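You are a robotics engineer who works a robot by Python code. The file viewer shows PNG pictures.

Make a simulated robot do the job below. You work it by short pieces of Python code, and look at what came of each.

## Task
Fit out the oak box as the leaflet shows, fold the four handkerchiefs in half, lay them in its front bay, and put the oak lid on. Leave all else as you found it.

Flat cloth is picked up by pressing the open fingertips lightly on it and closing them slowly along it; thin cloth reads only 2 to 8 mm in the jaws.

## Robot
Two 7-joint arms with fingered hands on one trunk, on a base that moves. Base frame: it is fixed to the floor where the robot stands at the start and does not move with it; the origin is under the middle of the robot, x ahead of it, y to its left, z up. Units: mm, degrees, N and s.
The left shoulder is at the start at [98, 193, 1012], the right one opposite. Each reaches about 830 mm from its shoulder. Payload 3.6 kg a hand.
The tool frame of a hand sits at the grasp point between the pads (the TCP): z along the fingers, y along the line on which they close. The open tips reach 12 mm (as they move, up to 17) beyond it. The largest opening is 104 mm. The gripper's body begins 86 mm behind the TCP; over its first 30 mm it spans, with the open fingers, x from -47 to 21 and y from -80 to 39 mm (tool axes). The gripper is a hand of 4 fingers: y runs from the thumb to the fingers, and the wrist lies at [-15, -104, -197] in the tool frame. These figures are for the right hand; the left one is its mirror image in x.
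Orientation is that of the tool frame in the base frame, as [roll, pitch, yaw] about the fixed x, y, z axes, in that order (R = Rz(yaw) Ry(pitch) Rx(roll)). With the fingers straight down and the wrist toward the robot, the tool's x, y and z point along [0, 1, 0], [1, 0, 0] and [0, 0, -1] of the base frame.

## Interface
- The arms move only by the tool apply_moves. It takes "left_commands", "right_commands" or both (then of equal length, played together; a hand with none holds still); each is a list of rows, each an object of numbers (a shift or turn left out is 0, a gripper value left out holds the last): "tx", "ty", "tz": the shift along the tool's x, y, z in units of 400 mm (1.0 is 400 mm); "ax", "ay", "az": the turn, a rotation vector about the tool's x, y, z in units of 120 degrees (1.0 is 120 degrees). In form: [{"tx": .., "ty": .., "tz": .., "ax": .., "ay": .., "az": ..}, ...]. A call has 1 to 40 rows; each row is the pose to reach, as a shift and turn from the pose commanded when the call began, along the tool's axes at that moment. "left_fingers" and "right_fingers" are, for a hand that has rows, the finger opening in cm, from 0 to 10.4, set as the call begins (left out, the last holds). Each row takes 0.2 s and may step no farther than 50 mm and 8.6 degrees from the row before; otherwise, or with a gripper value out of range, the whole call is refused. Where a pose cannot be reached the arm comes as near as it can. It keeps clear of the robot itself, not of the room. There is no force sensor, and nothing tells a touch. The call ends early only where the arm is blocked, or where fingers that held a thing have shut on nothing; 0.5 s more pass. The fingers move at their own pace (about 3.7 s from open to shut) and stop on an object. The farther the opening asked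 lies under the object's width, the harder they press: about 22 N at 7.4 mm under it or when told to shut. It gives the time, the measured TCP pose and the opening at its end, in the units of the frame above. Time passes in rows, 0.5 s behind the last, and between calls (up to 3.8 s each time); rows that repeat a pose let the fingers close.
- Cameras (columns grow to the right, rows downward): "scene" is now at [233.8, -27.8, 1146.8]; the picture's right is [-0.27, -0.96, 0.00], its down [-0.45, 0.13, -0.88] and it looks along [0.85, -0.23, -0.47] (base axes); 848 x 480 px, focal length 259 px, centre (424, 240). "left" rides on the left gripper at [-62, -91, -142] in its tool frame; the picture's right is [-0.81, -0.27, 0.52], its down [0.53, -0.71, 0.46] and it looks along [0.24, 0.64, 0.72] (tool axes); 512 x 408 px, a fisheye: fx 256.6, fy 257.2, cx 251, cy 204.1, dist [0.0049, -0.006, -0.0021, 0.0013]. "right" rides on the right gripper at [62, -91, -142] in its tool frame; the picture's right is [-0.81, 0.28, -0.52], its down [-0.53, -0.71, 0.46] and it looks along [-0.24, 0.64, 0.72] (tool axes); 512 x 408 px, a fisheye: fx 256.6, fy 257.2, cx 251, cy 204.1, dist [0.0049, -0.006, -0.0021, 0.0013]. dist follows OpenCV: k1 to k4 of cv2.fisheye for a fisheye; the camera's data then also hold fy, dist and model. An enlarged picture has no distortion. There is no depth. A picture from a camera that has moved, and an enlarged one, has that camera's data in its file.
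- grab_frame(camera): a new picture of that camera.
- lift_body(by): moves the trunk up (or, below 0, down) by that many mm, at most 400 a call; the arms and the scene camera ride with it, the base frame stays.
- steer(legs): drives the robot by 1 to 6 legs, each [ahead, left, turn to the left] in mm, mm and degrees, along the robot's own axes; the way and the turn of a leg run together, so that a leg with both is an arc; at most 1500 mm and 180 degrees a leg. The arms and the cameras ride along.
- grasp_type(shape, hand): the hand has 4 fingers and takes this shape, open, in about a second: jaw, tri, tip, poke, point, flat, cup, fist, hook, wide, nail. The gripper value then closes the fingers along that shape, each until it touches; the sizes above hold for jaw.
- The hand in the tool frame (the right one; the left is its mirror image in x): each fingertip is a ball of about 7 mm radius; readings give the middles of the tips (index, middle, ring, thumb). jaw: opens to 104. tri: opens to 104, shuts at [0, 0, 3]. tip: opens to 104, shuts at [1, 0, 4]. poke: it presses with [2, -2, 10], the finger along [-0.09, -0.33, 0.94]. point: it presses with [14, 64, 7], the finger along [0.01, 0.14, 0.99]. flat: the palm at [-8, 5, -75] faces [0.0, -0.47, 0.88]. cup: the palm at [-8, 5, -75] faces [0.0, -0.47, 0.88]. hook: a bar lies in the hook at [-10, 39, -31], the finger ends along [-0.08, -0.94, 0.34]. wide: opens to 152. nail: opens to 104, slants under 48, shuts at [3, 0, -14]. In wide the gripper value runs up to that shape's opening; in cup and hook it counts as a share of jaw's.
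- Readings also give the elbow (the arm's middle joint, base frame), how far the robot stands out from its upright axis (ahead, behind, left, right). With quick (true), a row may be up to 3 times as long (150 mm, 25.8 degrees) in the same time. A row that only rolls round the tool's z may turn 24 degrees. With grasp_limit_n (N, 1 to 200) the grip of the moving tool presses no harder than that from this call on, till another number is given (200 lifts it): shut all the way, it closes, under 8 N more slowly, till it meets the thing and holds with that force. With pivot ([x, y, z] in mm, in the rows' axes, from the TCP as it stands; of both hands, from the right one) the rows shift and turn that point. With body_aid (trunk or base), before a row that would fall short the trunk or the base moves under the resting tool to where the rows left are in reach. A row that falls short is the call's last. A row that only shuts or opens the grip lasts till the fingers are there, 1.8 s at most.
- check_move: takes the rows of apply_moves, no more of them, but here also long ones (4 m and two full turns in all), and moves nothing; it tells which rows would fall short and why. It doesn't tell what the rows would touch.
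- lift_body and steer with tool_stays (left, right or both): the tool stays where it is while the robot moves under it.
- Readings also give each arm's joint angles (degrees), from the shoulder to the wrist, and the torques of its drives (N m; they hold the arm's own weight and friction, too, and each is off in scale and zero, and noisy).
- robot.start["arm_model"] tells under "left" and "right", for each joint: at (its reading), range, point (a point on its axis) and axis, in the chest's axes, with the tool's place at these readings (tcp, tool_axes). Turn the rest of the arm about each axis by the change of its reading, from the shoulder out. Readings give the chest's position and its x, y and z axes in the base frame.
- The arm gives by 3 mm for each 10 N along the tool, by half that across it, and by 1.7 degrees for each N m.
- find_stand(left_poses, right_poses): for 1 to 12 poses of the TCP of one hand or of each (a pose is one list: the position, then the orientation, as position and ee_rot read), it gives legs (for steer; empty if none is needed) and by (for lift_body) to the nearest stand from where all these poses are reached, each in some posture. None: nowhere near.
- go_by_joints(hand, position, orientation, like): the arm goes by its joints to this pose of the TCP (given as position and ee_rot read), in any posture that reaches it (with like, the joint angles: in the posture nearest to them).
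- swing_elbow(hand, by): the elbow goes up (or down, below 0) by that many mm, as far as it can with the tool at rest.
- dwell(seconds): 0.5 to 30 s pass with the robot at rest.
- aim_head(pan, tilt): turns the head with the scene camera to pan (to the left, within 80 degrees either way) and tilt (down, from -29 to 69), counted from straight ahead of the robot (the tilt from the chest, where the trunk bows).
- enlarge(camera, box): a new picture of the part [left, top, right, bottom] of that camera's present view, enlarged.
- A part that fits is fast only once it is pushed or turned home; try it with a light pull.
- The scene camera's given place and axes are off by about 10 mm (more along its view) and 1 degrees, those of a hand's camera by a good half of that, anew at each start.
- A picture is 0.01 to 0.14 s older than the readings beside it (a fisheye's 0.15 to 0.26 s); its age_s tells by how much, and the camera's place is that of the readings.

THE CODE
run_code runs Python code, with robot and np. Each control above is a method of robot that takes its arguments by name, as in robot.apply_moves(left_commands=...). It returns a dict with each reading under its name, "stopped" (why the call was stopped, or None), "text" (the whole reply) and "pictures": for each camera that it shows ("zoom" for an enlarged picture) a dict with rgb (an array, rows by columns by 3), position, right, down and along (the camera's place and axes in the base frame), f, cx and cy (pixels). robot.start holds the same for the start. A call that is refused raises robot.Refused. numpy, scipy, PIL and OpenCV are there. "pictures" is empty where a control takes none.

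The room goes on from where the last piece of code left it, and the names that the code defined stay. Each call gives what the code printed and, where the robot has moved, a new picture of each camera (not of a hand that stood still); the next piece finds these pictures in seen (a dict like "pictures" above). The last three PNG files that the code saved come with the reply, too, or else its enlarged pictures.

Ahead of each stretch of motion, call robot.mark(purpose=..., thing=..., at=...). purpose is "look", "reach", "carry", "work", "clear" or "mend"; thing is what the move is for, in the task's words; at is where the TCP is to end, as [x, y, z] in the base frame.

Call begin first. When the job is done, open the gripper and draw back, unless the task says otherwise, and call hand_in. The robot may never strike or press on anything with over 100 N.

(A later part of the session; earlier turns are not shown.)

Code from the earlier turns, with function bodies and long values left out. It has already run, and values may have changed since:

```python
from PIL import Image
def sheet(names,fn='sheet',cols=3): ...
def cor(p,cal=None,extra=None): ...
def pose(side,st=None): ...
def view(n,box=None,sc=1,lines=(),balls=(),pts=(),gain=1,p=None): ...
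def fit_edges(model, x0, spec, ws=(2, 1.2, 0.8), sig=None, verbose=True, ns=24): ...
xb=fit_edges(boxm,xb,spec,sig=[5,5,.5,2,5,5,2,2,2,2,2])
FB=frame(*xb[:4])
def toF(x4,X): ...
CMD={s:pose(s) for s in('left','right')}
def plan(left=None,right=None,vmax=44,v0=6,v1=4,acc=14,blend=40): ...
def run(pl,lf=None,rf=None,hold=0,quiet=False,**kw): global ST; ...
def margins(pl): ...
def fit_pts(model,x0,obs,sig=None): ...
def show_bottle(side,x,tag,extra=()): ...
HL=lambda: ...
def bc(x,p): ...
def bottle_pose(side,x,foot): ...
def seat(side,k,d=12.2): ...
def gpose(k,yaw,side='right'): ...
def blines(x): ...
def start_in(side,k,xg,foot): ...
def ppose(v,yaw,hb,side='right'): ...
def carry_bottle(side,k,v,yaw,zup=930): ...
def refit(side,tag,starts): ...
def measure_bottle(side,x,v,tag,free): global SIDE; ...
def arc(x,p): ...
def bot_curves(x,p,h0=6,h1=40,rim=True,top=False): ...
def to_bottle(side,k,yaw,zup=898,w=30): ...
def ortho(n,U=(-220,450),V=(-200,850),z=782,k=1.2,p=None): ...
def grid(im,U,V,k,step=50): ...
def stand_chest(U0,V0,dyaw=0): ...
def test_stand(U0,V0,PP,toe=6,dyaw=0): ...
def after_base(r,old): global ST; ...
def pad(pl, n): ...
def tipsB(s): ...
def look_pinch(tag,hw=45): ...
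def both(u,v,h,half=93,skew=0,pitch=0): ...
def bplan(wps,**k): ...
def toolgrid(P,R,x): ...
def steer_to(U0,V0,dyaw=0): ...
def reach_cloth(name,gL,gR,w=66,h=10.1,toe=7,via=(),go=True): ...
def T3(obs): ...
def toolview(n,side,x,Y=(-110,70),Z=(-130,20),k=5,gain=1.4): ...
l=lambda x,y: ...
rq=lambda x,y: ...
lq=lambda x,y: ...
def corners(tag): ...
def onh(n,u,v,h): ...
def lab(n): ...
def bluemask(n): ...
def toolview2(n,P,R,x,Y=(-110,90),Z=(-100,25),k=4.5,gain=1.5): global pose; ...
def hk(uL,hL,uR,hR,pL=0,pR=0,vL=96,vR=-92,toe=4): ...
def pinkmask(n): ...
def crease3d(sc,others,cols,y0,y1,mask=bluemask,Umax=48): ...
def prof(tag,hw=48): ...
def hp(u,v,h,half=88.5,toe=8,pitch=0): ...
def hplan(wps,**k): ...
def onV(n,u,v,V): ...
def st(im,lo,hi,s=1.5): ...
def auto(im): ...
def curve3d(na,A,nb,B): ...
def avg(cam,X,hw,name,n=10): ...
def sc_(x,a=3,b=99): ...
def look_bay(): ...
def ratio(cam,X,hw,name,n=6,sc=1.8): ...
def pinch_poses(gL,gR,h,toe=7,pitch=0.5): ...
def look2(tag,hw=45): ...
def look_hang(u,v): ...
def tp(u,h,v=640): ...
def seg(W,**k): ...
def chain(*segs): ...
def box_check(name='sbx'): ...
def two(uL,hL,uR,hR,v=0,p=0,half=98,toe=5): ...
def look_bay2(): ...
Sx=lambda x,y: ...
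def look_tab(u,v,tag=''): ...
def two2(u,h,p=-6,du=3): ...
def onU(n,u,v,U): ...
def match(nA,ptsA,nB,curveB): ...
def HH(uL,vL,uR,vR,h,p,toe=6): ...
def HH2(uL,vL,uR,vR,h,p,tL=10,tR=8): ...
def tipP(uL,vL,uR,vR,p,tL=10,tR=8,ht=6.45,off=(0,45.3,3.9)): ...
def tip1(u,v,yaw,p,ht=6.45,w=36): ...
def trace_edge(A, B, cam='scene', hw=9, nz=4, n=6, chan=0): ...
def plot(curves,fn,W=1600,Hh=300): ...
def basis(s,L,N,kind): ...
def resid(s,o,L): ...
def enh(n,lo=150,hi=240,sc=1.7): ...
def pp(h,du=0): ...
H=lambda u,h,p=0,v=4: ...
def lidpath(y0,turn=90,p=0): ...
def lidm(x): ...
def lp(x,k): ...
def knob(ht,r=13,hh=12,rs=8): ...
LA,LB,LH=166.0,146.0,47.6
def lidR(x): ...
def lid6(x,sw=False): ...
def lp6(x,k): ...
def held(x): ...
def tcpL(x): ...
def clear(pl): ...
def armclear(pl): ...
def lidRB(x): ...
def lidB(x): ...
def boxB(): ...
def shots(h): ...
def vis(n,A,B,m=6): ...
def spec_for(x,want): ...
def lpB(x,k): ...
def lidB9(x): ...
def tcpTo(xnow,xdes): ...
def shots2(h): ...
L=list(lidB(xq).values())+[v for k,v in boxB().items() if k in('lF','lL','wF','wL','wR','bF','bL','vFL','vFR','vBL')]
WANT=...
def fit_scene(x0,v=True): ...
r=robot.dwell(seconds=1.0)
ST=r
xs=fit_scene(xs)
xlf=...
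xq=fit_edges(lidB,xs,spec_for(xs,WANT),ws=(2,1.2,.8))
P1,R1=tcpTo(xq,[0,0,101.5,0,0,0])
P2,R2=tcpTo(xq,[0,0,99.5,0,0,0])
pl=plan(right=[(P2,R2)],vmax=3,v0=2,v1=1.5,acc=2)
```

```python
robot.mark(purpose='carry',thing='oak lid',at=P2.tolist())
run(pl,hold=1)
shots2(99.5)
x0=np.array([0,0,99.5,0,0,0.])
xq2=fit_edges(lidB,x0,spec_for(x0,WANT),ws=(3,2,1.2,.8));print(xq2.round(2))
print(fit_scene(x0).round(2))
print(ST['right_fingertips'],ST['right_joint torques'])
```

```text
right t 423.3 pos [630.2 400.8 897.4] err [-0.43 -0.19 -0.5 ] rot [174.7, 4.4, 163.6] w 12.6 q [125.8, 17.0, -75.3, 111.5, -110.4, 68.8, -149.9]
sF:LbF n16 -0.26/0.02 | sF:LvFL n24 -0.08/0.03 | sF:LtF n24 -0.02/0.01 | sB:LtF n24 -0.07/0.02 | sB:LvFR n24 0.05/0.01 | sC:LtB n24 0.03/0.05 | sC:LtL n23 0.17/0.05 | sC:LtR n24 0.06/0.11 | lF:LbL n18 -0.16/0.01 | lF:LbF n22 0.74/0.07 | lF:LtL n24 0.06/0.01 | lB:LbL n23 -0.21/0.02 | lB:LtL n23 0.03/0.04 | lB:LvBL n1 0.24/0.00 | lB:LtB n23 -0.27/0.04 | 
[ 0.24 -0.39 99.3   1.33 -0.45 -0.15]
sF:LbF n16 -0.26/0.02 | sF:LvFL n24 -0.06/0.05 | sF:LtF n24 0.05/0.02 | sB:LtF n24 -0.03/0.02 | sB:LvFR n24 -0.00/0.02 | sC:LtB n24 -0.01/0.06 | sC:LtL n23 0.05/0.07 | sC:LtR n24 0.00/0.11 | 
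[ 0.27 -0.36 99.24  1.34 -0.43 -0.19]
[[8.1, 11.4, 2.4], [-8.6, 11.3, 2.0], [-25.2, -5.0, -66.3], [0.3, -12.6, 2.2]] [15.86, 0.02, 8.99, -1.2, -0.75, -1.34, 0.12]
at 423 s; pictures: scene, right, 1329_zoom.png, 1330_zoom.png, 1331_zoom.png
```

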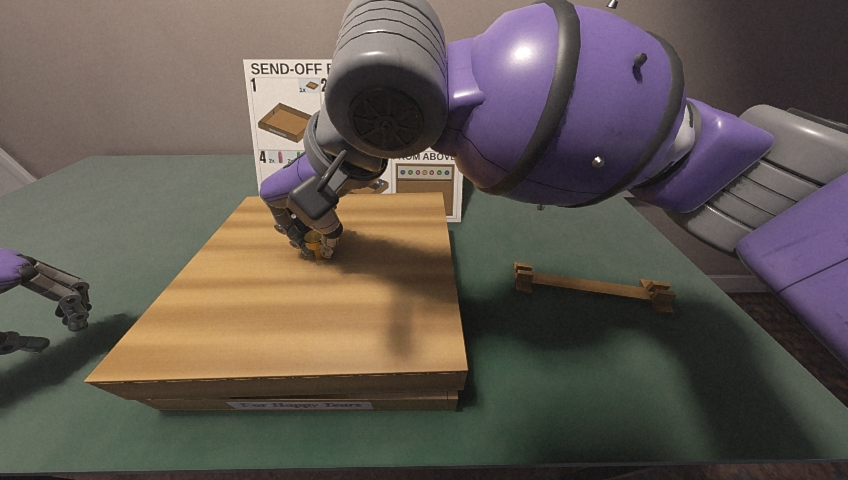

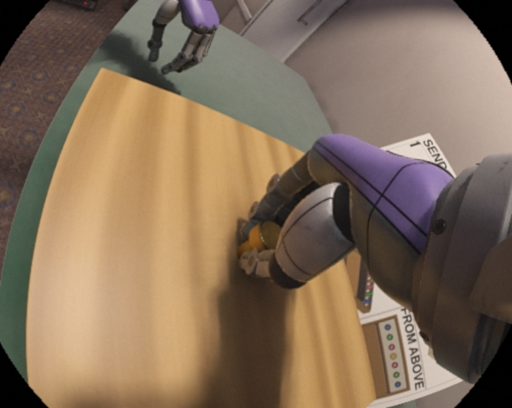

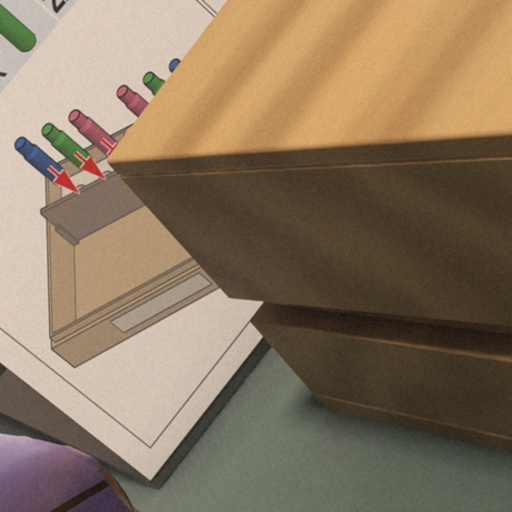

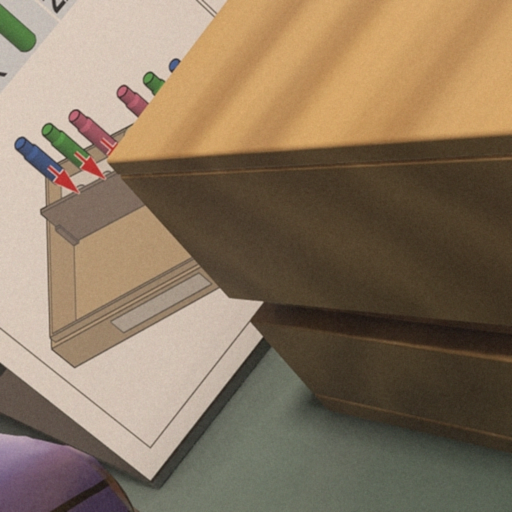

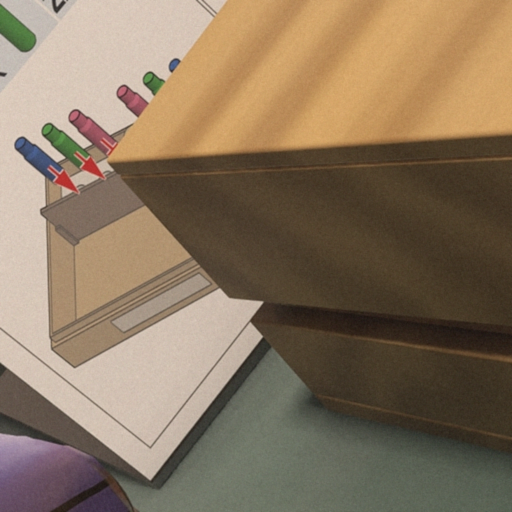

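```python
shots2(99.5)
x0=xq2.copy()
xq3=fit_edges(lidB,x0,spec_for(x0,WANT),ws=(3,2,1.2,.8));print(xq3.round(2))
print(fit_scene(x0).round(2))
r=robot.grab_frame(camera='scene');print(r['text'][:900])
sheet([view(n,lines=list(lidB(xq3).values())) for n in ['sF','sB','sC','lF','lB']],'a',3)
```

```text
sF:LbF n17 -0.25/0.02 | sF:LvFL n24 -0.08/0.04 | sF:LtF n24 -0.02/0.01 | sB:LtF n24 -0.07/0.02 | sB:LvFR n24 0.05/0.01 | sC:LtB n24 0.03/0.06 | sC:LtL n24 0.14/0.04 | sC:LtR n24 0.03/0.12 | lF:LbL n17 -0.15/0.02 | lF:LbF n23 0.74/0.08 | lF:LtL n24 0.06/0.01 | lB:LbL n24 -0.22/0.02 | lB:LtL n24 0.04/0.06 | lB:LvBL n1 0.24/0.00 | lB:LtB n23 -0.26/0.03 | 
[ 0.24 -0.39 99.3   1.33 -0.45 -0.15]
sF:LbF n17 -0.24/0.03 | sF:LvFL n24 -0.06/0.06 | sF:LtF n24 0.05/0.02 | sB:LtF n24 -0.03/0.02 | sB:LvFR n24 0.00/0.02 | sC:LtB n24 -0.00/0.06 | sC:LtL n24 0.03/0.05 | sC:LtR n24 -0.02/0.12 | 
[ 0.27 -0.36 99.23  1.34 -0.43 -0.19]
taken
at 423 s; pictures: none, as the robot has not moved
```

```python
r=robot.dwell(seconds=1.0);ST=r
shots2(99.5)
xq3=fit_edges(lidB,xq2,spec_for(xq2,WANT),ws=(3,2,1.2,.8));print(xq3.round(2))
print(fit_scene(xq2).round(2));print(ST['right_fingertips'],ST['right_position'],ST['right_ee_rot'])
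sheet([view(n,lines=list(lidB(xq3).values())) for n in ['sF','sB','sC','lF','lB']],'a',3)
```

```text
sF:LbF n14 -0.34/0.01 | sF:LvFL n23 -0.02/0.04 | sF:LtF n24 -0.11/0.02 | sB:LtF n24 0.03/0.01 | sB:LvFR n24 0.24/0.03 | sC:LtB n24 0.02/0.07 | sC:LtL n24 -0.19/0.06 | sC:LtR n24 0.21/0.14 | lF:LbL n15 -0.01/0.01 | lF:LbF n21 0.73/0.07 | lF:LtL n24 -0.12/0.02 | lB:LbL n24 0.11/0.03 | lB:LtL n23 0.06/0.07 | lB:LvBL n24 -0.39/0.03 | lB:LtB n23 0.36/0.02 | 
[ 0.33 -0.65 99.36  1.53 -0.3  -0.09]
sF:LbF n15 -0.24/0.03 | sF:LvFL n24 -0.04/0.06 | sF:LtF n24 0.04/0.02 | sB:LtF n24 -0.03/0.02 | sB:LvFR n24 0.00/0.02 | sC:LtB n24 0.01/0.04 | sC:LtL n24 0.03/0.05 | sC:LtR n24 -0.01/0.13 | 
[ 0.39 -0.43 99.16  1.54 -0.37 -0.1 ]
[[8.1, 11.4, 2.4], [-8.6, 11.3, 2.0], [-25.2, -5.0, -66.3], [0.3, -12.6, 2.2]] [630.3, 400.8, 897.4] [174.7, 4.4, 163.6]
at 424 s; pictures: scene
```

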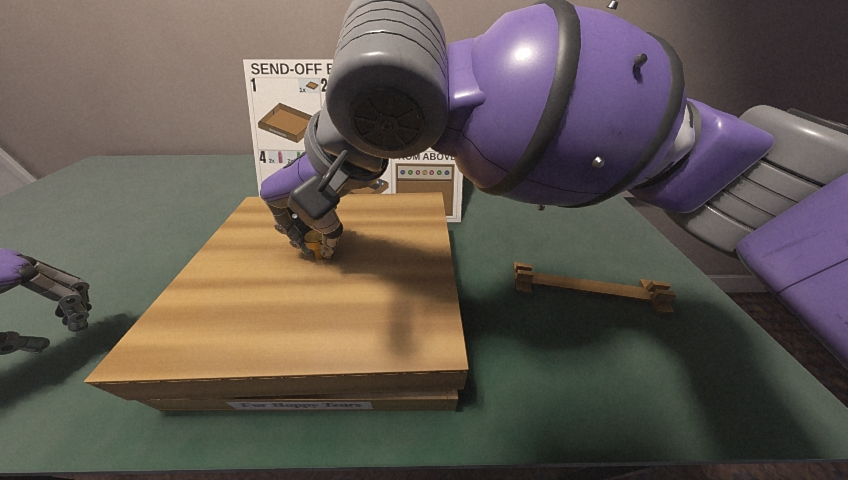

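```python
xq=(xq3+np.array([0.39,-0.43,99.16,1.54,-0.37,-0.1]))/2
P2,R2=tcpTo(xq,[0,0,98.0,0.1,0,0])
pl=plan(right=[(P2,R2)],vmax=1.5,v0=1,v1=1,acc=1);print(len(pl['right']))
robot.mark(purpose='carry',thing='oak lid',at=P2.tolist())
run(pl,hold=2)
shots2(98)
x0=np.array([0,0,98,0,0,0.])
xq2=fit_edges(lidB,x0,spec_for(x0,WANT),ws=(3,2,1.2,.8));print(xq2.round(2))
xs2=fit_scene(x0);print(xs2.round(2))
print(ST['right_fingertips'],ST['right_joint torques'])
Image.fromarray(view('lB')).save('b.png')
sheet([view(n,lines=list(lidB(xq2).values())) for n in ['sF','sB','sC','lF','lB']],'a',3)
```

```text
6
right t 426.0 pos [630.1 401.2 896.2] err [-0.1  -0.24 -0.44] rot [174.3, 4.1, 162.5] w 12.6 q [125.6, 17.1, -75.4, 112.0, -111.5, 68.8, -148.3]
sF:LbF n24 -0.20/0.03 | sF:LvFL n24 -0.36/0.01 | sF:LtF n24 -0.07/0.03 | sB:LtF n24 -0.24/0.04 | sB:LvFR n24 0.28/0.02 | sC:LtB n24 0.14/0.05 | sC:LtL n23 -0.03/0.03 | sC:LtR n24 0.12/0.07 | lF:LbL n20 -0.27/0.04 | lF:LbF n17 -0.03/0.04 | lF:LtL n24 -0.19/0.02 | lB:LbL n23 0.49/0.14 | lB:LtL n23 0.32/0.10 | lB:LvBL n24 -0.16/0.05 | lB:LtB n24 0.13/0.04 | 
[ 0.32 -0.12 98.16  0.84  0.18  0.19]
sF:LbF n23 -0.25/0.02 | sF:LvFL n24 -0.09/0.06 | sF:LtF n24 0.07/0.02 | sB:LtF n24 -0.03/0.02 | sB:LvFR n24 0.01/0.02 | sC:LtB n24 0.02/0.04 | sC:LtL n23 0.04/0.06 | sC:LtR n24 -0.02/0.12 | 
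[ 0.36  0.05 97.98  0.8   0.13  0.09]
[[8.1, 11.4, 2.4], [-8.6, 11.3, 2.0], [-25.2, -5.0, -66.3], [-0.3, -11.8, 2.3]] [16.7, -0.42, 8.68, -0.99, -0.82, -1.21, 0.16]
at 426 s; pictures: scene, b.png
```

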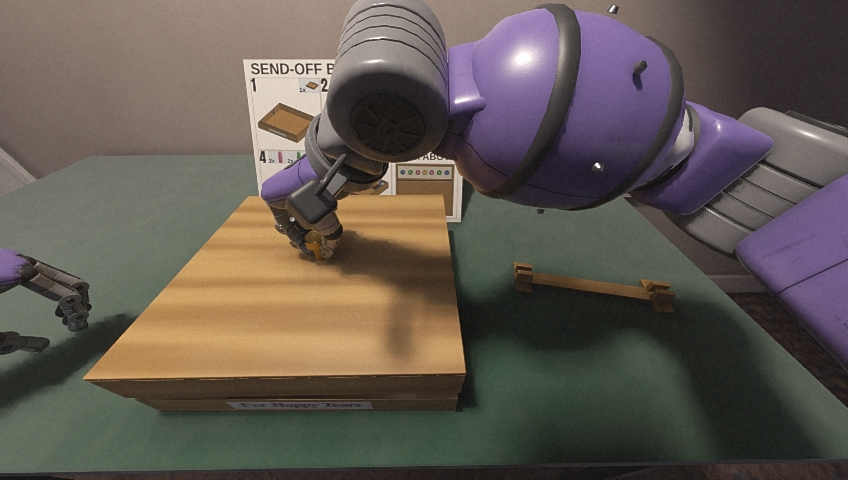

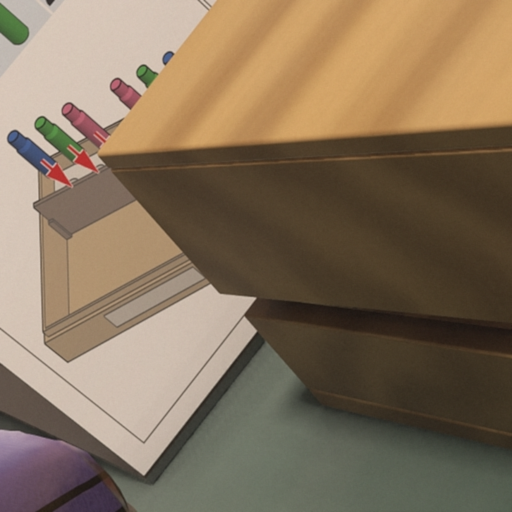

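```python
B=boxB();print(list(B.keys()))
sheet([view(n,lines=list(B.values())) for n in ['sF','sB','lF','lB']],'a',2)
sheet([view(n,gain=1.6) for n in ['sF','sB','lF','lB']],'b',2)
```

```text
['iF', 'iB', 'iL', 'iR', 'lF', 'lB', 'lL', 'lR', 'wF', 'wB', 'wL', 'wR', 'bF', 'bB', 'bL', 'bR', 'fF', 'fB', 'fL', 'fR', 'vFL', 'vFR', 'vBL', 'vBR']
at 426 s; pictures: a.png, b.png
```

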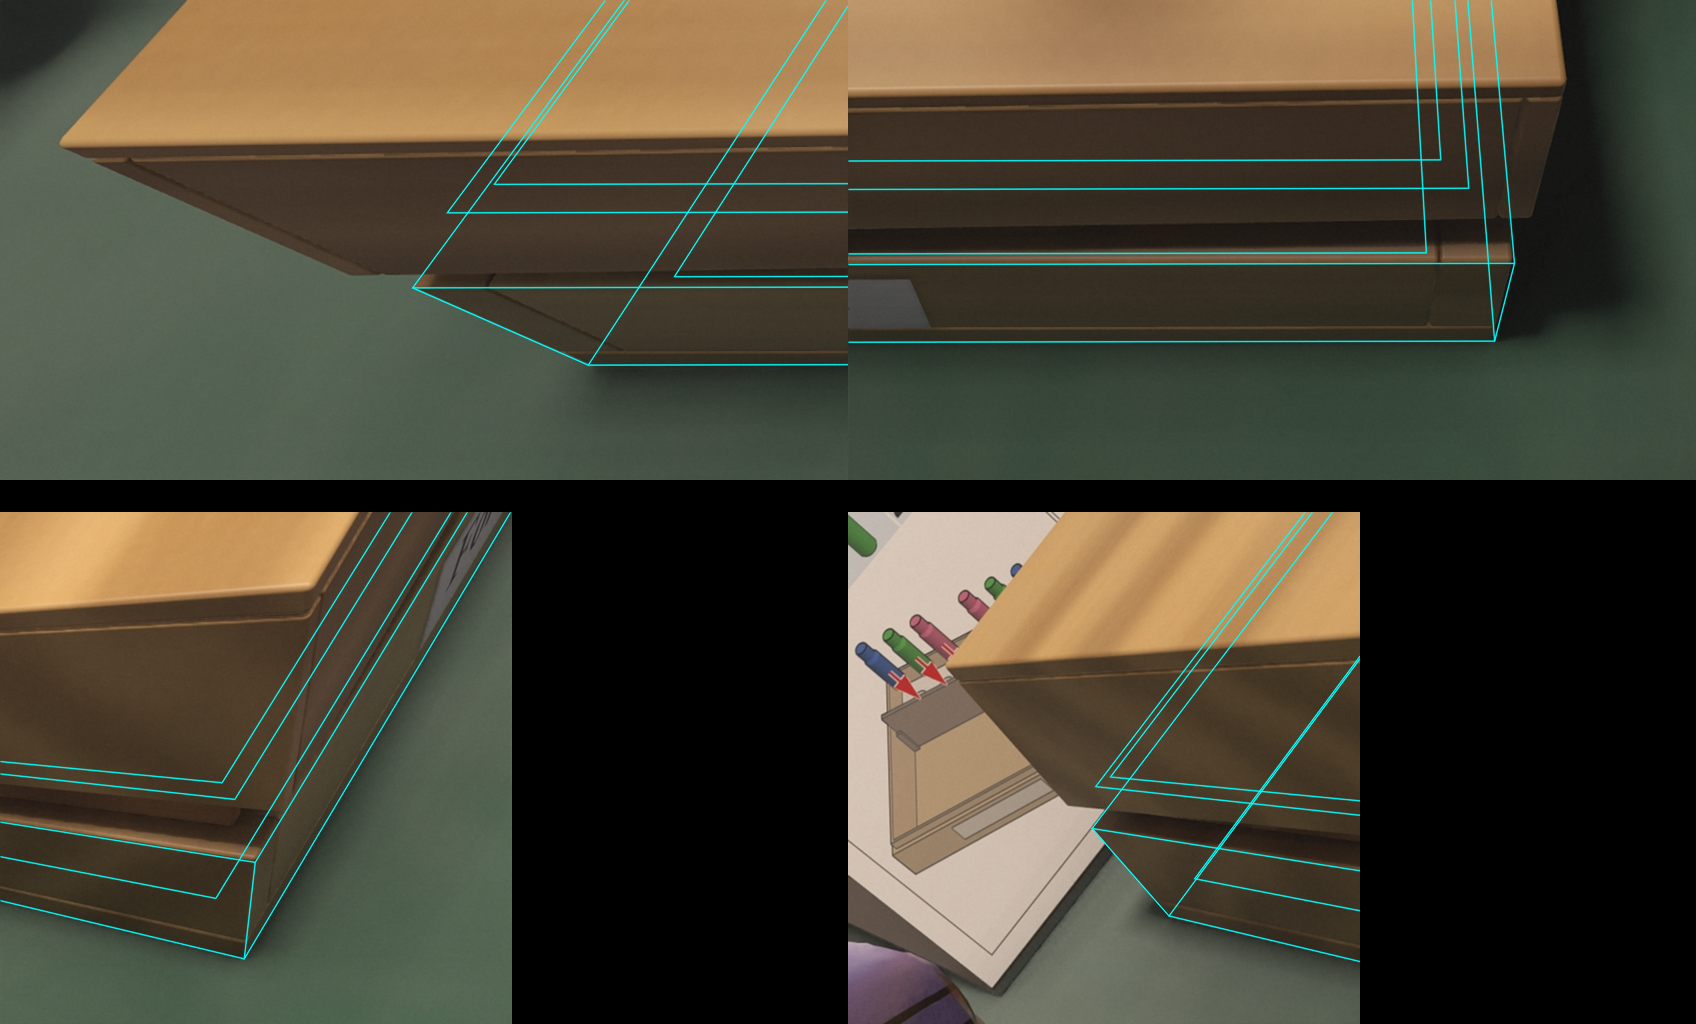

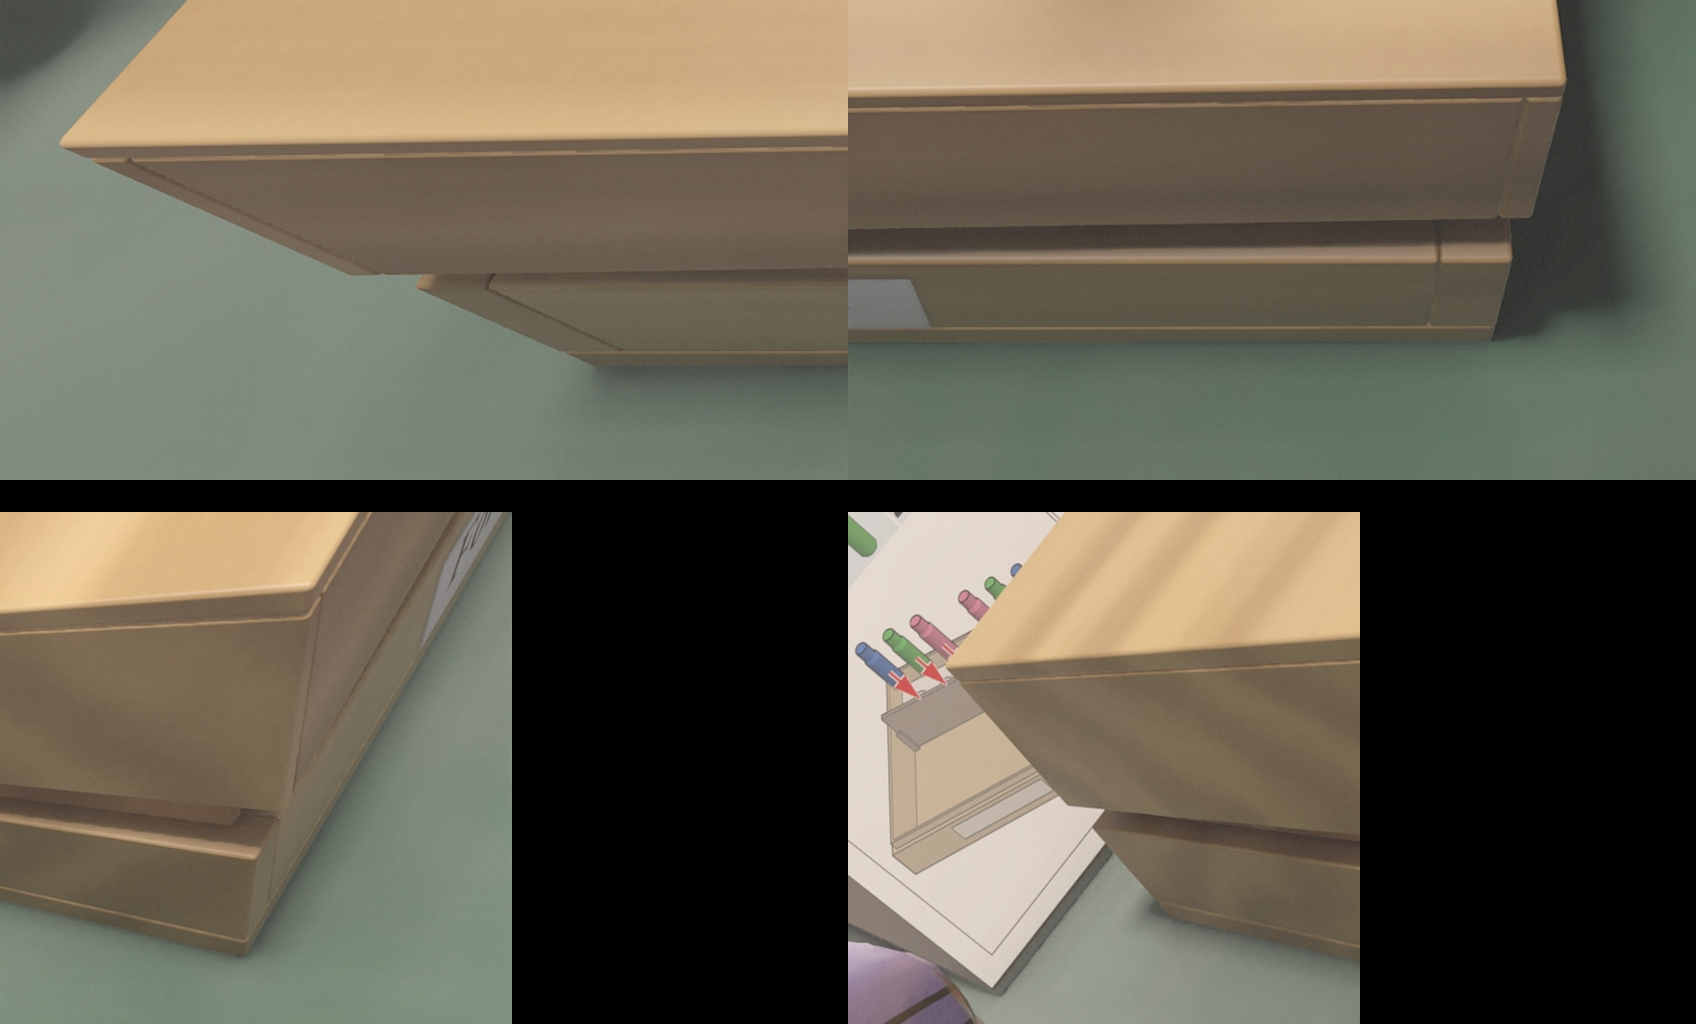

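```python
xq=(xq2+xs2)/2
P2,R2=tcpTo(xq,[0,0,96.8,0,0,0])
pl=plan(right=[(P2,R2)],vmax=1.2,v0=1,v1=.8,acc=1);print(len(pl['right']))
robot.mark(purpose='carry',thing='oak lid',at=P2.tolist())
run(pl,hold=2)
def meas(h):
    global xq2,xs2
    shots2(h)
    x0=np.array([0,0,h,0,0,0.])
    xq2=fit_edges(lidB,x0,spec_for(x0,WANT),ws=(3,2,1.2,.8));print(xq2.round(2))
    xs2=fit_scene(x0);print(xs2.round(2))
    print(ST['right_fingertips'],ST['right_joint torques'])
    sheet([view(n,gain=1.5) for n in ['sF','sB','lF','lB']],'b',2)
meas(96.8)
```

```text
5
right t 427.5 pos [629.8 401.3 895. ] err [ 0.   -0.2  -0.36] rot [174.4, 4.1, 161.5] w 12.6 q [125.6, 17.0, -75.6, 112.3, -112.2, 69.3, -146.8]
sF:LbF n24 -0.19/0.07 | sF:LvFL n24 -0.23/0.01 | sF:LtF n24 -0.08/0.06 | sB:LtF n24 -0.54/0.05 | sB:LvFR n23 0.59/0.05 | sC:LtB n24 0.21/0.08 | sC:LtL n24 -0.17/0.06 | sC:LtR n24 0.25/0.06 | lF:LbL n24 -0.15/0.04 | lF:LbF n24 -0.00/0.05 | lF:LtL n24 -0.25/0.02 | lB:LbL n24 0.48/0.18 | lB:LtL n23 0.22/0.12 | lB:LvBL n24 -0.07/0.03 | lB:LtB n22 0.26/0.03 | 
[ 0.16 -0.36 96.83  0.12  0.11  0.23]
sF:LbF n24 -0.25/0.02 | sF:LvFL n24 -0.09/0.06 | sF:LtF n24 0.08/0.02 | sB:LtF n24 -0.03/0.02 | sB:LvFR n24 0.01/0.02 | sC:LtB n24 0.02/0.06 | sC:LtL n24 0.05/0.06 | sC:LtR n24 -0.03/0.16 | 
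[-0.    0.07 96.78 -0.02 -0.04  0.14]
[[8.1, 11.4, 2.4], [-8.6, 11.3, 2.0], [-25.2, -5.0, -66.3], [-0.3, -11.8, 2.3]] [16.39, -0.79, 8.68, -1.19, -0.85, -1.2, 0.16]
at 428 s; pictures: scene, b.png
```

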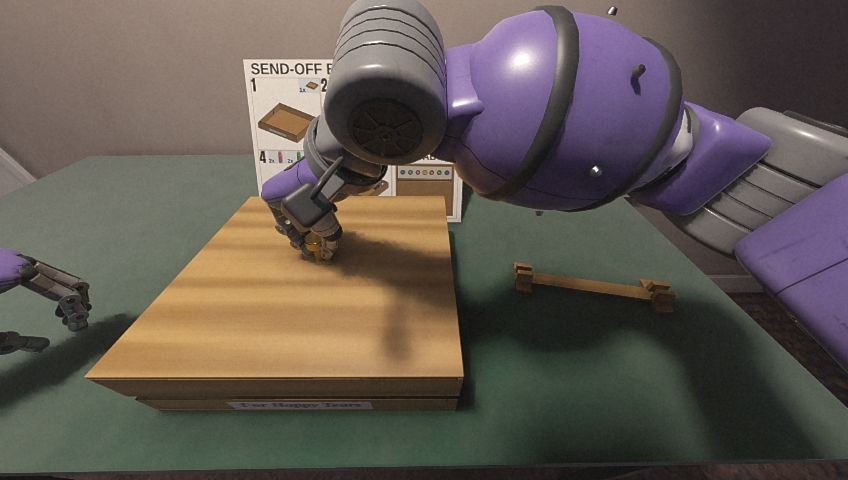

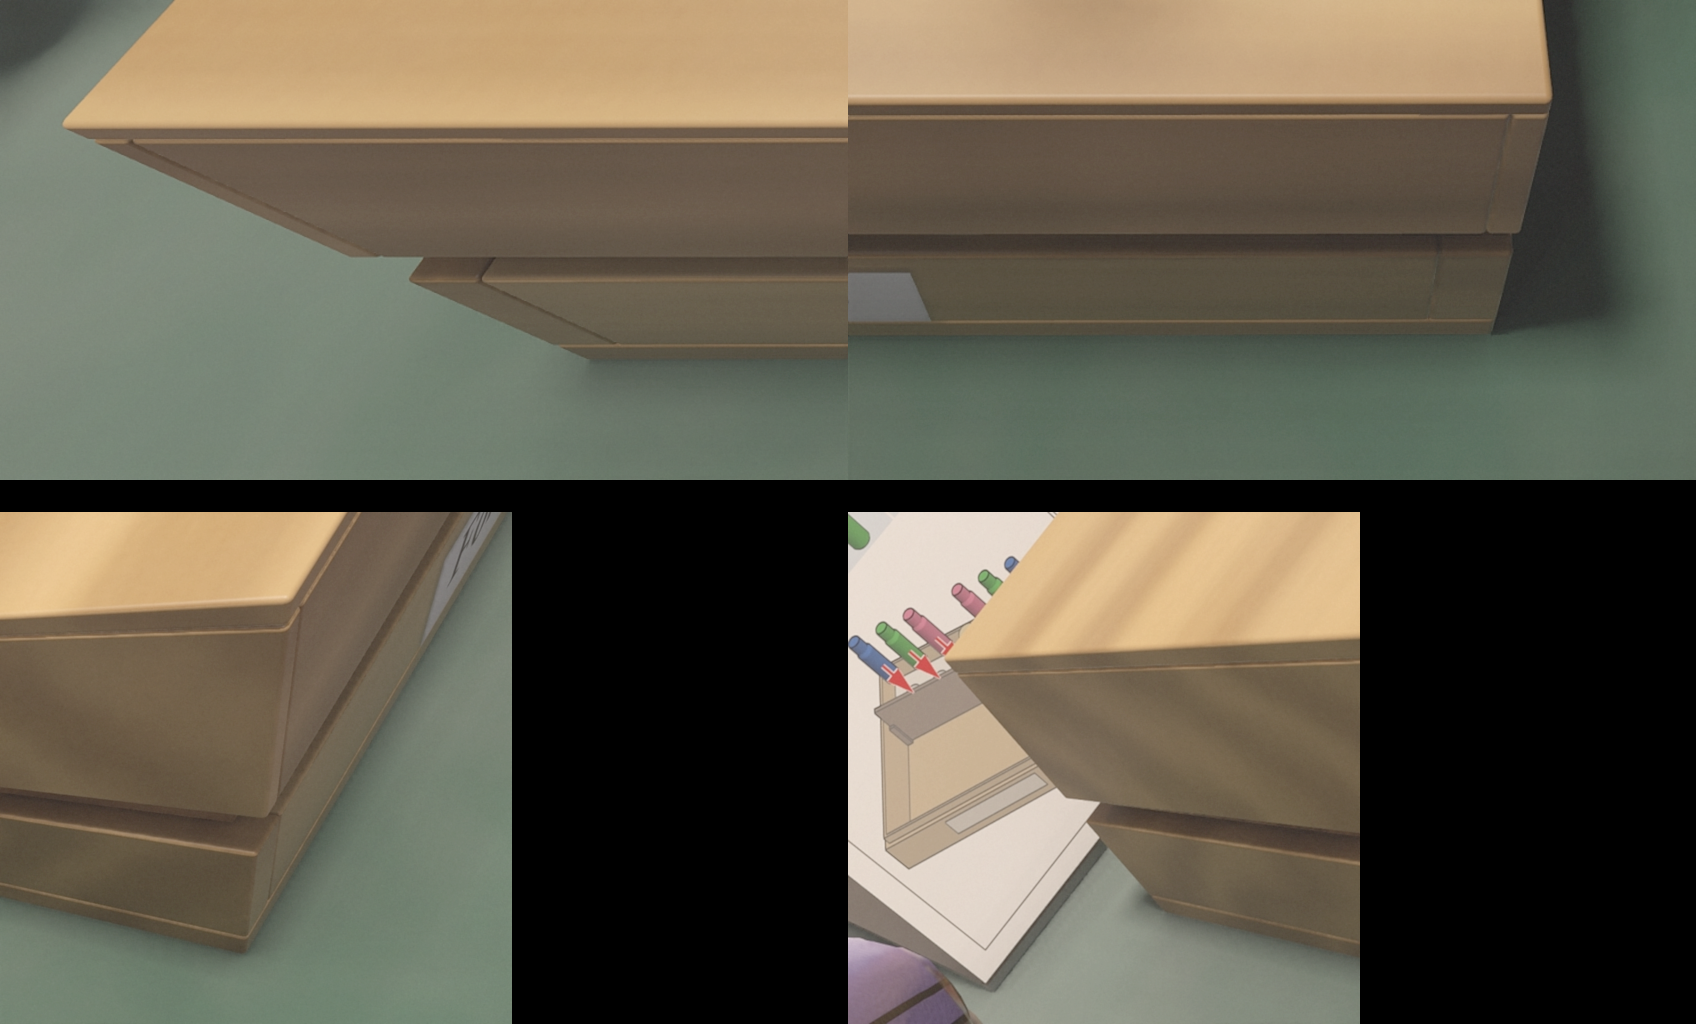

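```python
P,R=CMD['right'];P2=P+np.array([0,0,-6.5])
pl=plan(right=[(P2,R)],vmax=2,v0=1,v1=1.5,acc=1);print(len(pl['right']))
robot.mark(purpose='carry',thing='oak lid',at=P2.tolist())
run(pl,hold=0)
meas(90.5)
```

```text
4
right t 428.6 pos [629.1 401.6 888.4] err [-0.7   0.1  -0.46] rot [174.4, 4.1, 161.5] w 12.6 q [124.9, 17.0, -76.2, 112.7, -113.2, 68.9, -146.5]
sF:LbF n2 -1.03/0.01 | sF:LvFL n24 -0.07/0.10 | sF:LtF n4 -1.16/0.01 | sB:LtF n23 -0.09/0.07 | sB:LvFR n24 0.09/0.01 | sC:LtB n24 0.12/0.04 | sC:LtL n23 -0.62/0.23 | sC:LtR n24 0.38/0.21 | lF:LbL n24 -0.07/0.02 | lF:LbF n24 -0.10/0.08 | lF:LtL n24 -0.07/0.02 | lB:LbL n24 0.11/0.04 | lB:LtL n24 0.01/0.06 | lB:LvBL n24 -0.05/0.03 | lB:LtB n23 0.76/0.03 | 
[-0.67  0.26 91.82 -0.12  0.06  0.35]
sF:LbF n4 -0.33/0.01 | sF:LvFL n23 -0.03/0.05 | sF:LtF n24 -0.00/0.01 | sB:LtF n23 -0.02/0.01 | sB:LvFR n24 0.00/0.02 | sC:LtB n24 0.01/0.07 | sC:LtL n23 0.03/0.07 | sC:LtR n24 -0.05/0.11 | 
[-0.37  0.45 90.5   0.06 -0.    0.01]
[[8.1, 11.4, 2.4], [-8.6, 11.3, 2.0], [-25.2, -5.0, -66.3], [-0.3, -11.8, 2.3]] [16.06, -0.1, 8.67, -0.76, -0.95, -1.26, 0.21]
at 429 s; pictures: scene, right, b.png
```

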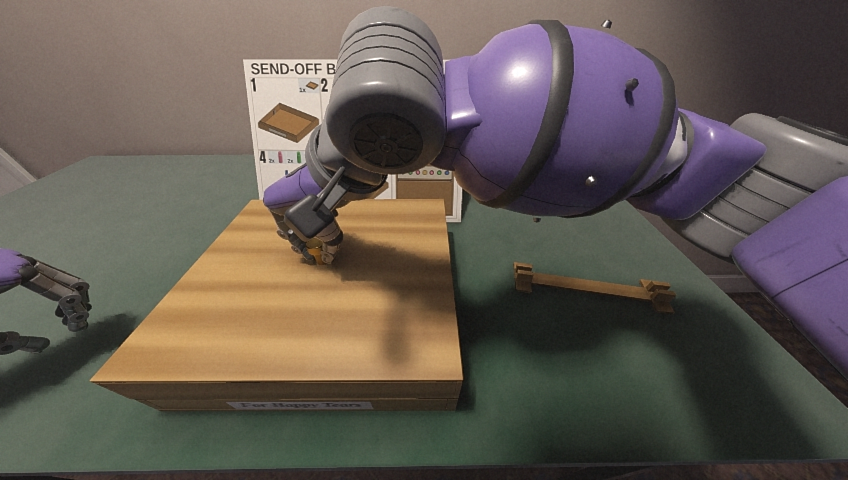

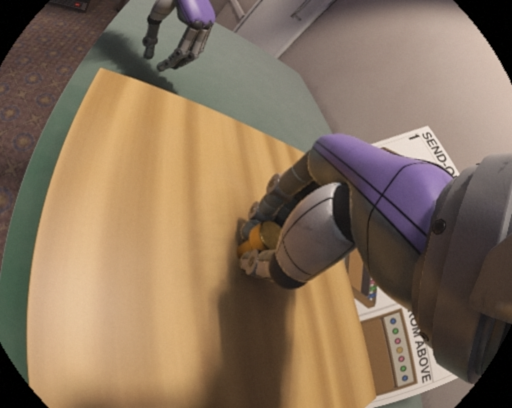

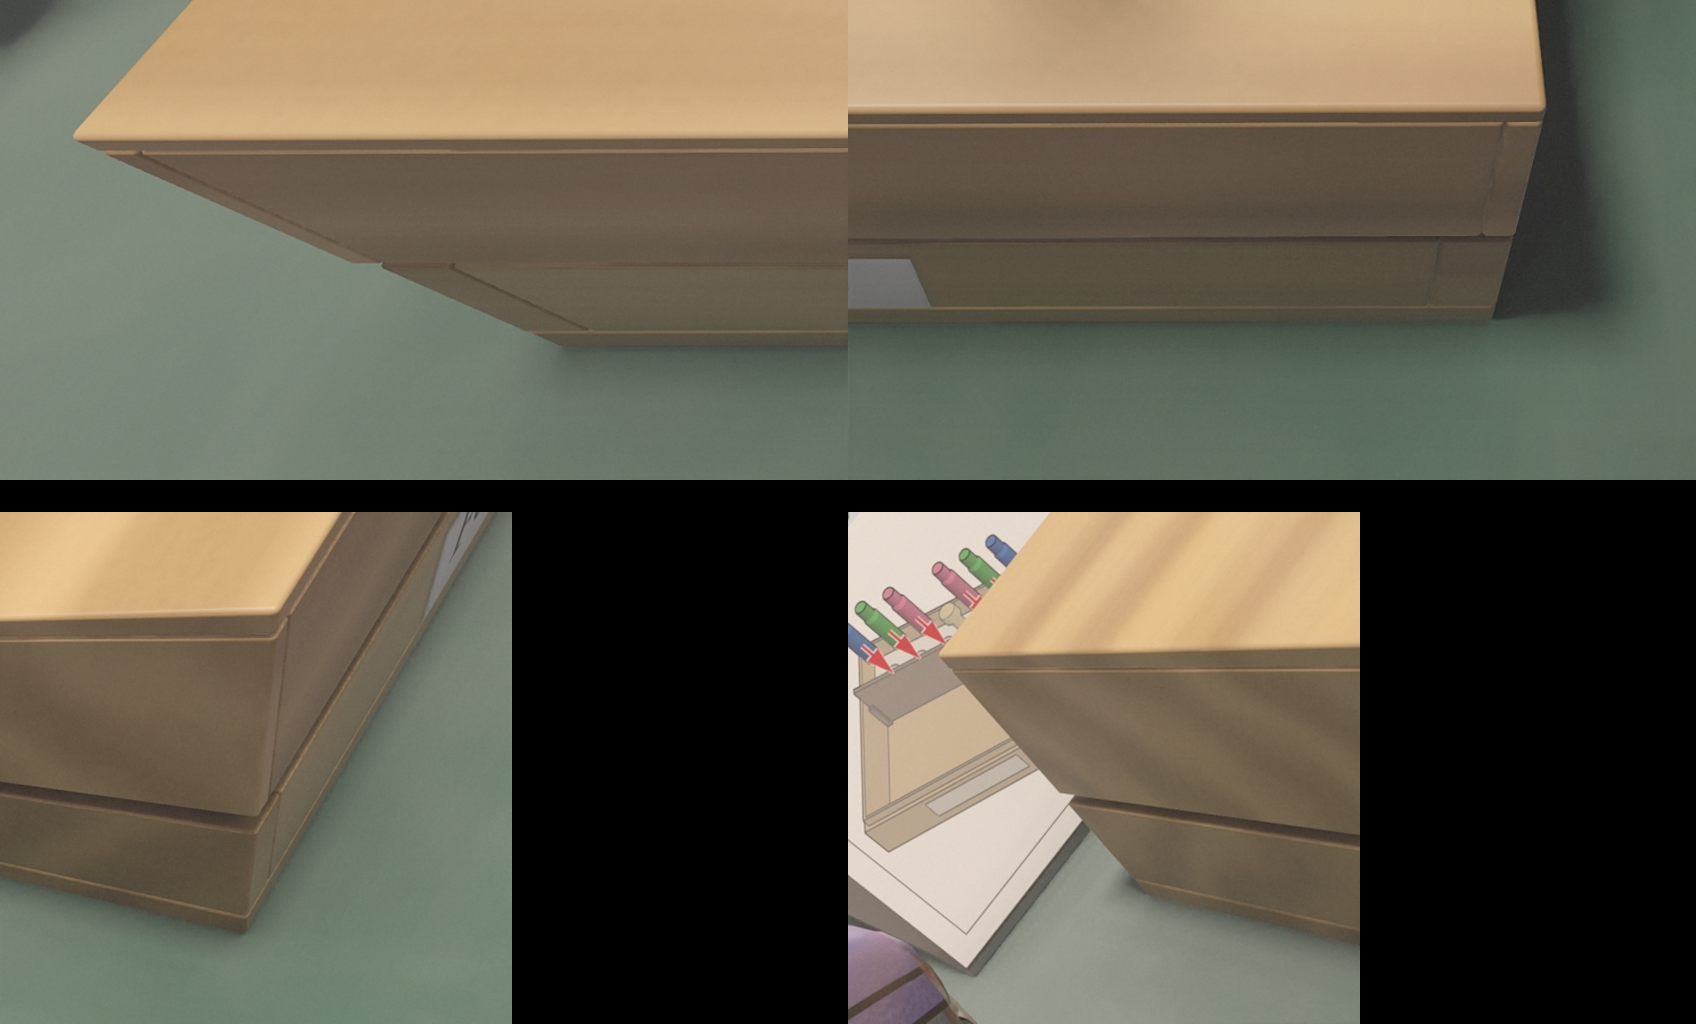

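```python
P,R=CMD['right'];P2=P+np.array([0.3,-0.1,-9.0])
pl=plan(right=[(P2,R)],vmax=2.5,v0=1.5,v1=1.2,acc=1);print(len(pl['right']))
robot.mark(purpose='work',thing='oak lid',at=P2.tolist())
run(pl,hold=1)
meas(86.0)
```

```text
5
right t 429.9 pos [629.8 401.6 884.6] err [-0.3   0.2   4.74] rot [174.4, 4.4, 161.5] w 11.6 q [124.6, 17.0, -76.6, 112.6, -113.9, 68.7, -146.5]
sF:LbF n20 -0.30/0.02 | sF:LvFL n23 -0.09/0.02 | sF:LtF n24 -0.15/0.01 | sB:LtF n24 -0.07/0.01 | sB:LvFR n24 0.25/0.02 | sC:LtB n24 0.10/0.09 | sC:LtL n23 -0.07/0.04 | sC:LtR n24 0.13/0.09 | lF:LbL n15 -0.12/0.01 | lF:LbF n22 0.30/0.04 | lF:LtL n24 -0.16/0.02 | lB:LbL n21 0.59/0.21 | lB:LtL n24 0.14/0.07 | lB:LvBL n24 -0.28/0.03 | lB:LtB n23 0.13/0.03 | 
[-0.14  0.25 87.2   0.23  0.09 -0.1 ]
sF:LbF n20 -0.21/0.02 | sF:LvFL n23 -0.08/0.05 | sF:LtF n24 0.05/0.02 | sB:LtF n24 -0.01/0.01 | sB:LvFR n24 0.02/0.02 | sC:LtB n24 0.01/0.08 | sC:LtL n23 0.06/0.07 | sC:LtR n24 -0.08/0.09 | 
[-0.11  0.46 87.02  0.23  0.03 -0.15]
[[9.0, 9.9, 3.2], [-8.6, 11.3, 2.0], [-25.2, -5.0, -66.3], [-0.3, -12.4, 1.7]] [13.24, -0.98, 5.02, -1.03, -0.2, -0.17, 0.08]
at 430 s; pictures: scene, right, b.png
```

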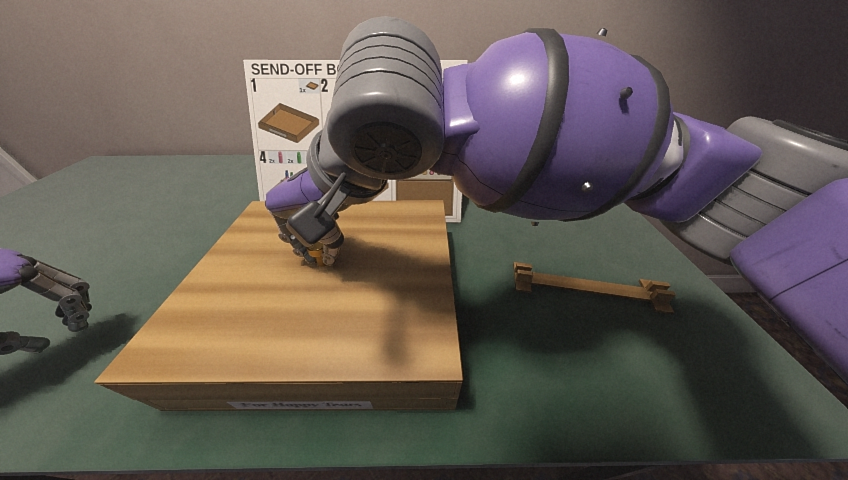

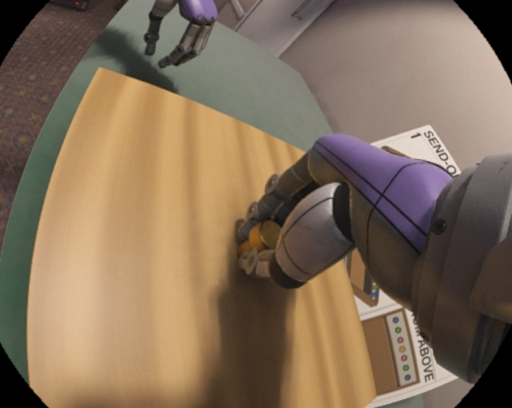

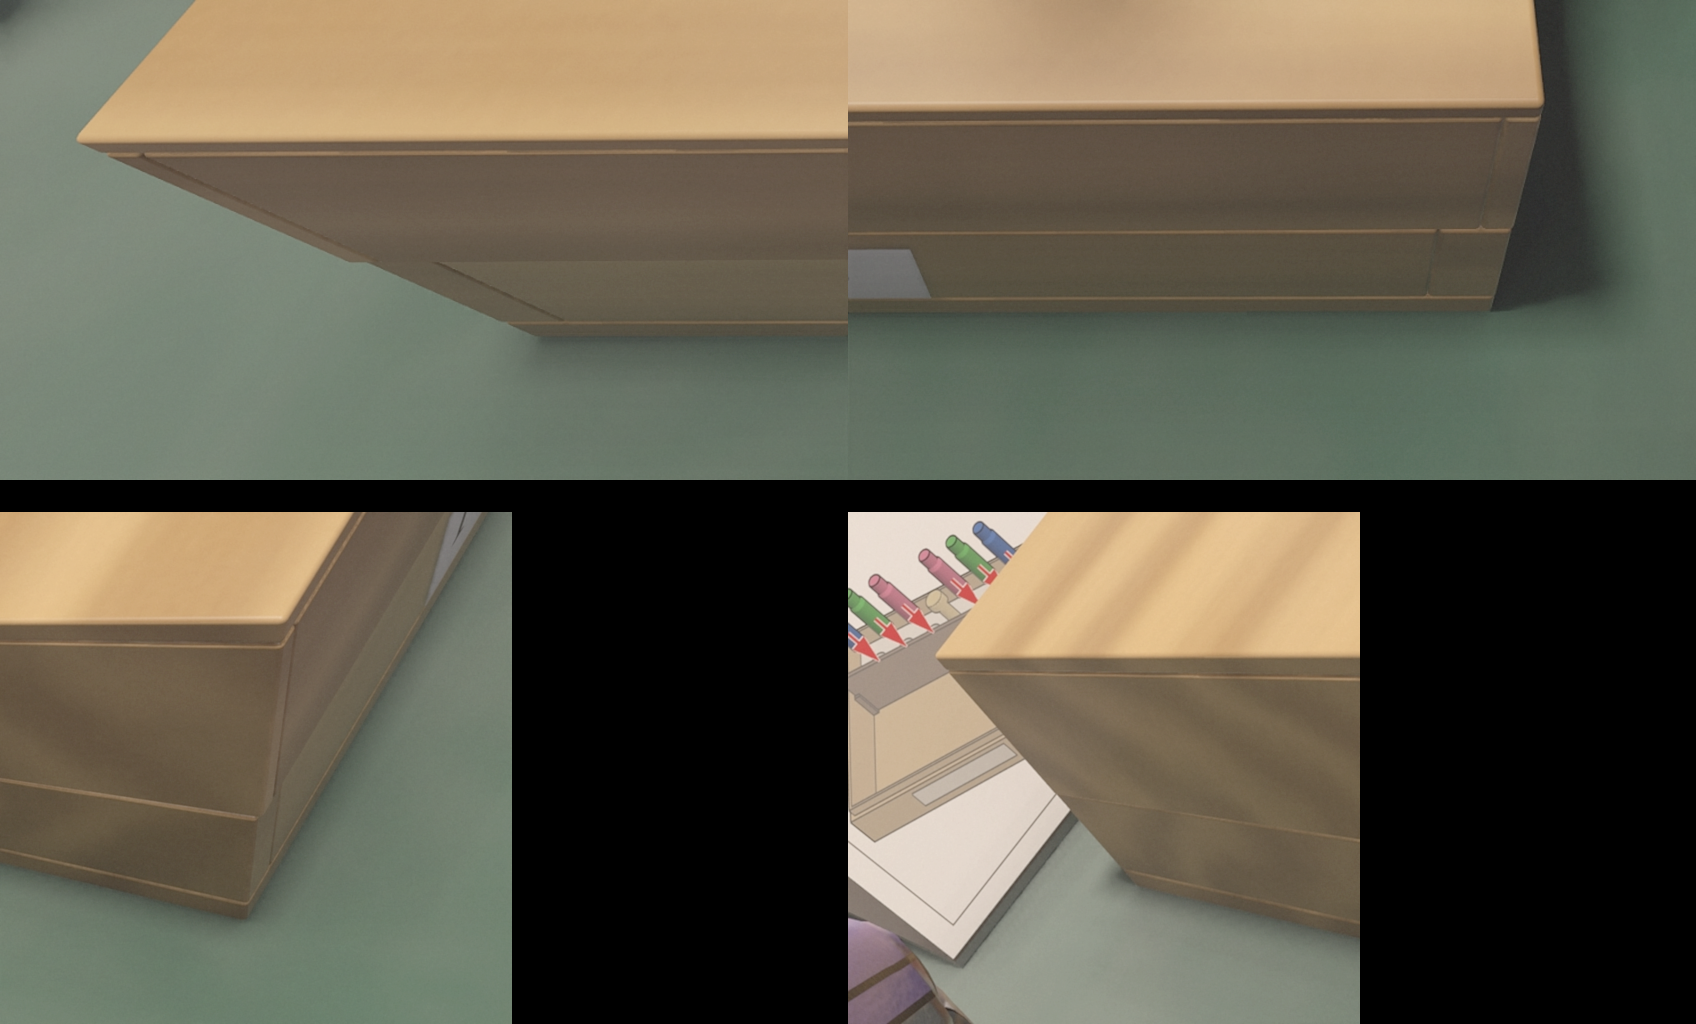

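```python
avg('left',FB(-140,166,38),16,'g1',n=6);avg('left',FB(0,166,38),22,'g2',n=6);avg('left',FB(135,166,38),22,'g3',n=6)
avg('scene',FB(-146,160,38),30,'g4',n=6);avg('scene',FB(-146,-160,38),30,'g5',n=6)
B=boxB()
sheet([view(n,gain=1.6) for n in ['g1','g2','g3']],'a',3)
sheet([view(n,gain=1.6) for n in ['g4','g5']],'b',2)
print(toF(xb,cor('g1')['position']),toF(xb,cor('g4')['position']))
print(LH,xb)
```

```text
[-182.6   279.82  191.94] [-234.51 -132.08  337.17]
47.6 [632.69 402.59 781.4    8.79 135.16 155.23   3.9   10.86  48.49  38.44   6.9 ]
at 430 s; pictures: a.png, b.png
```

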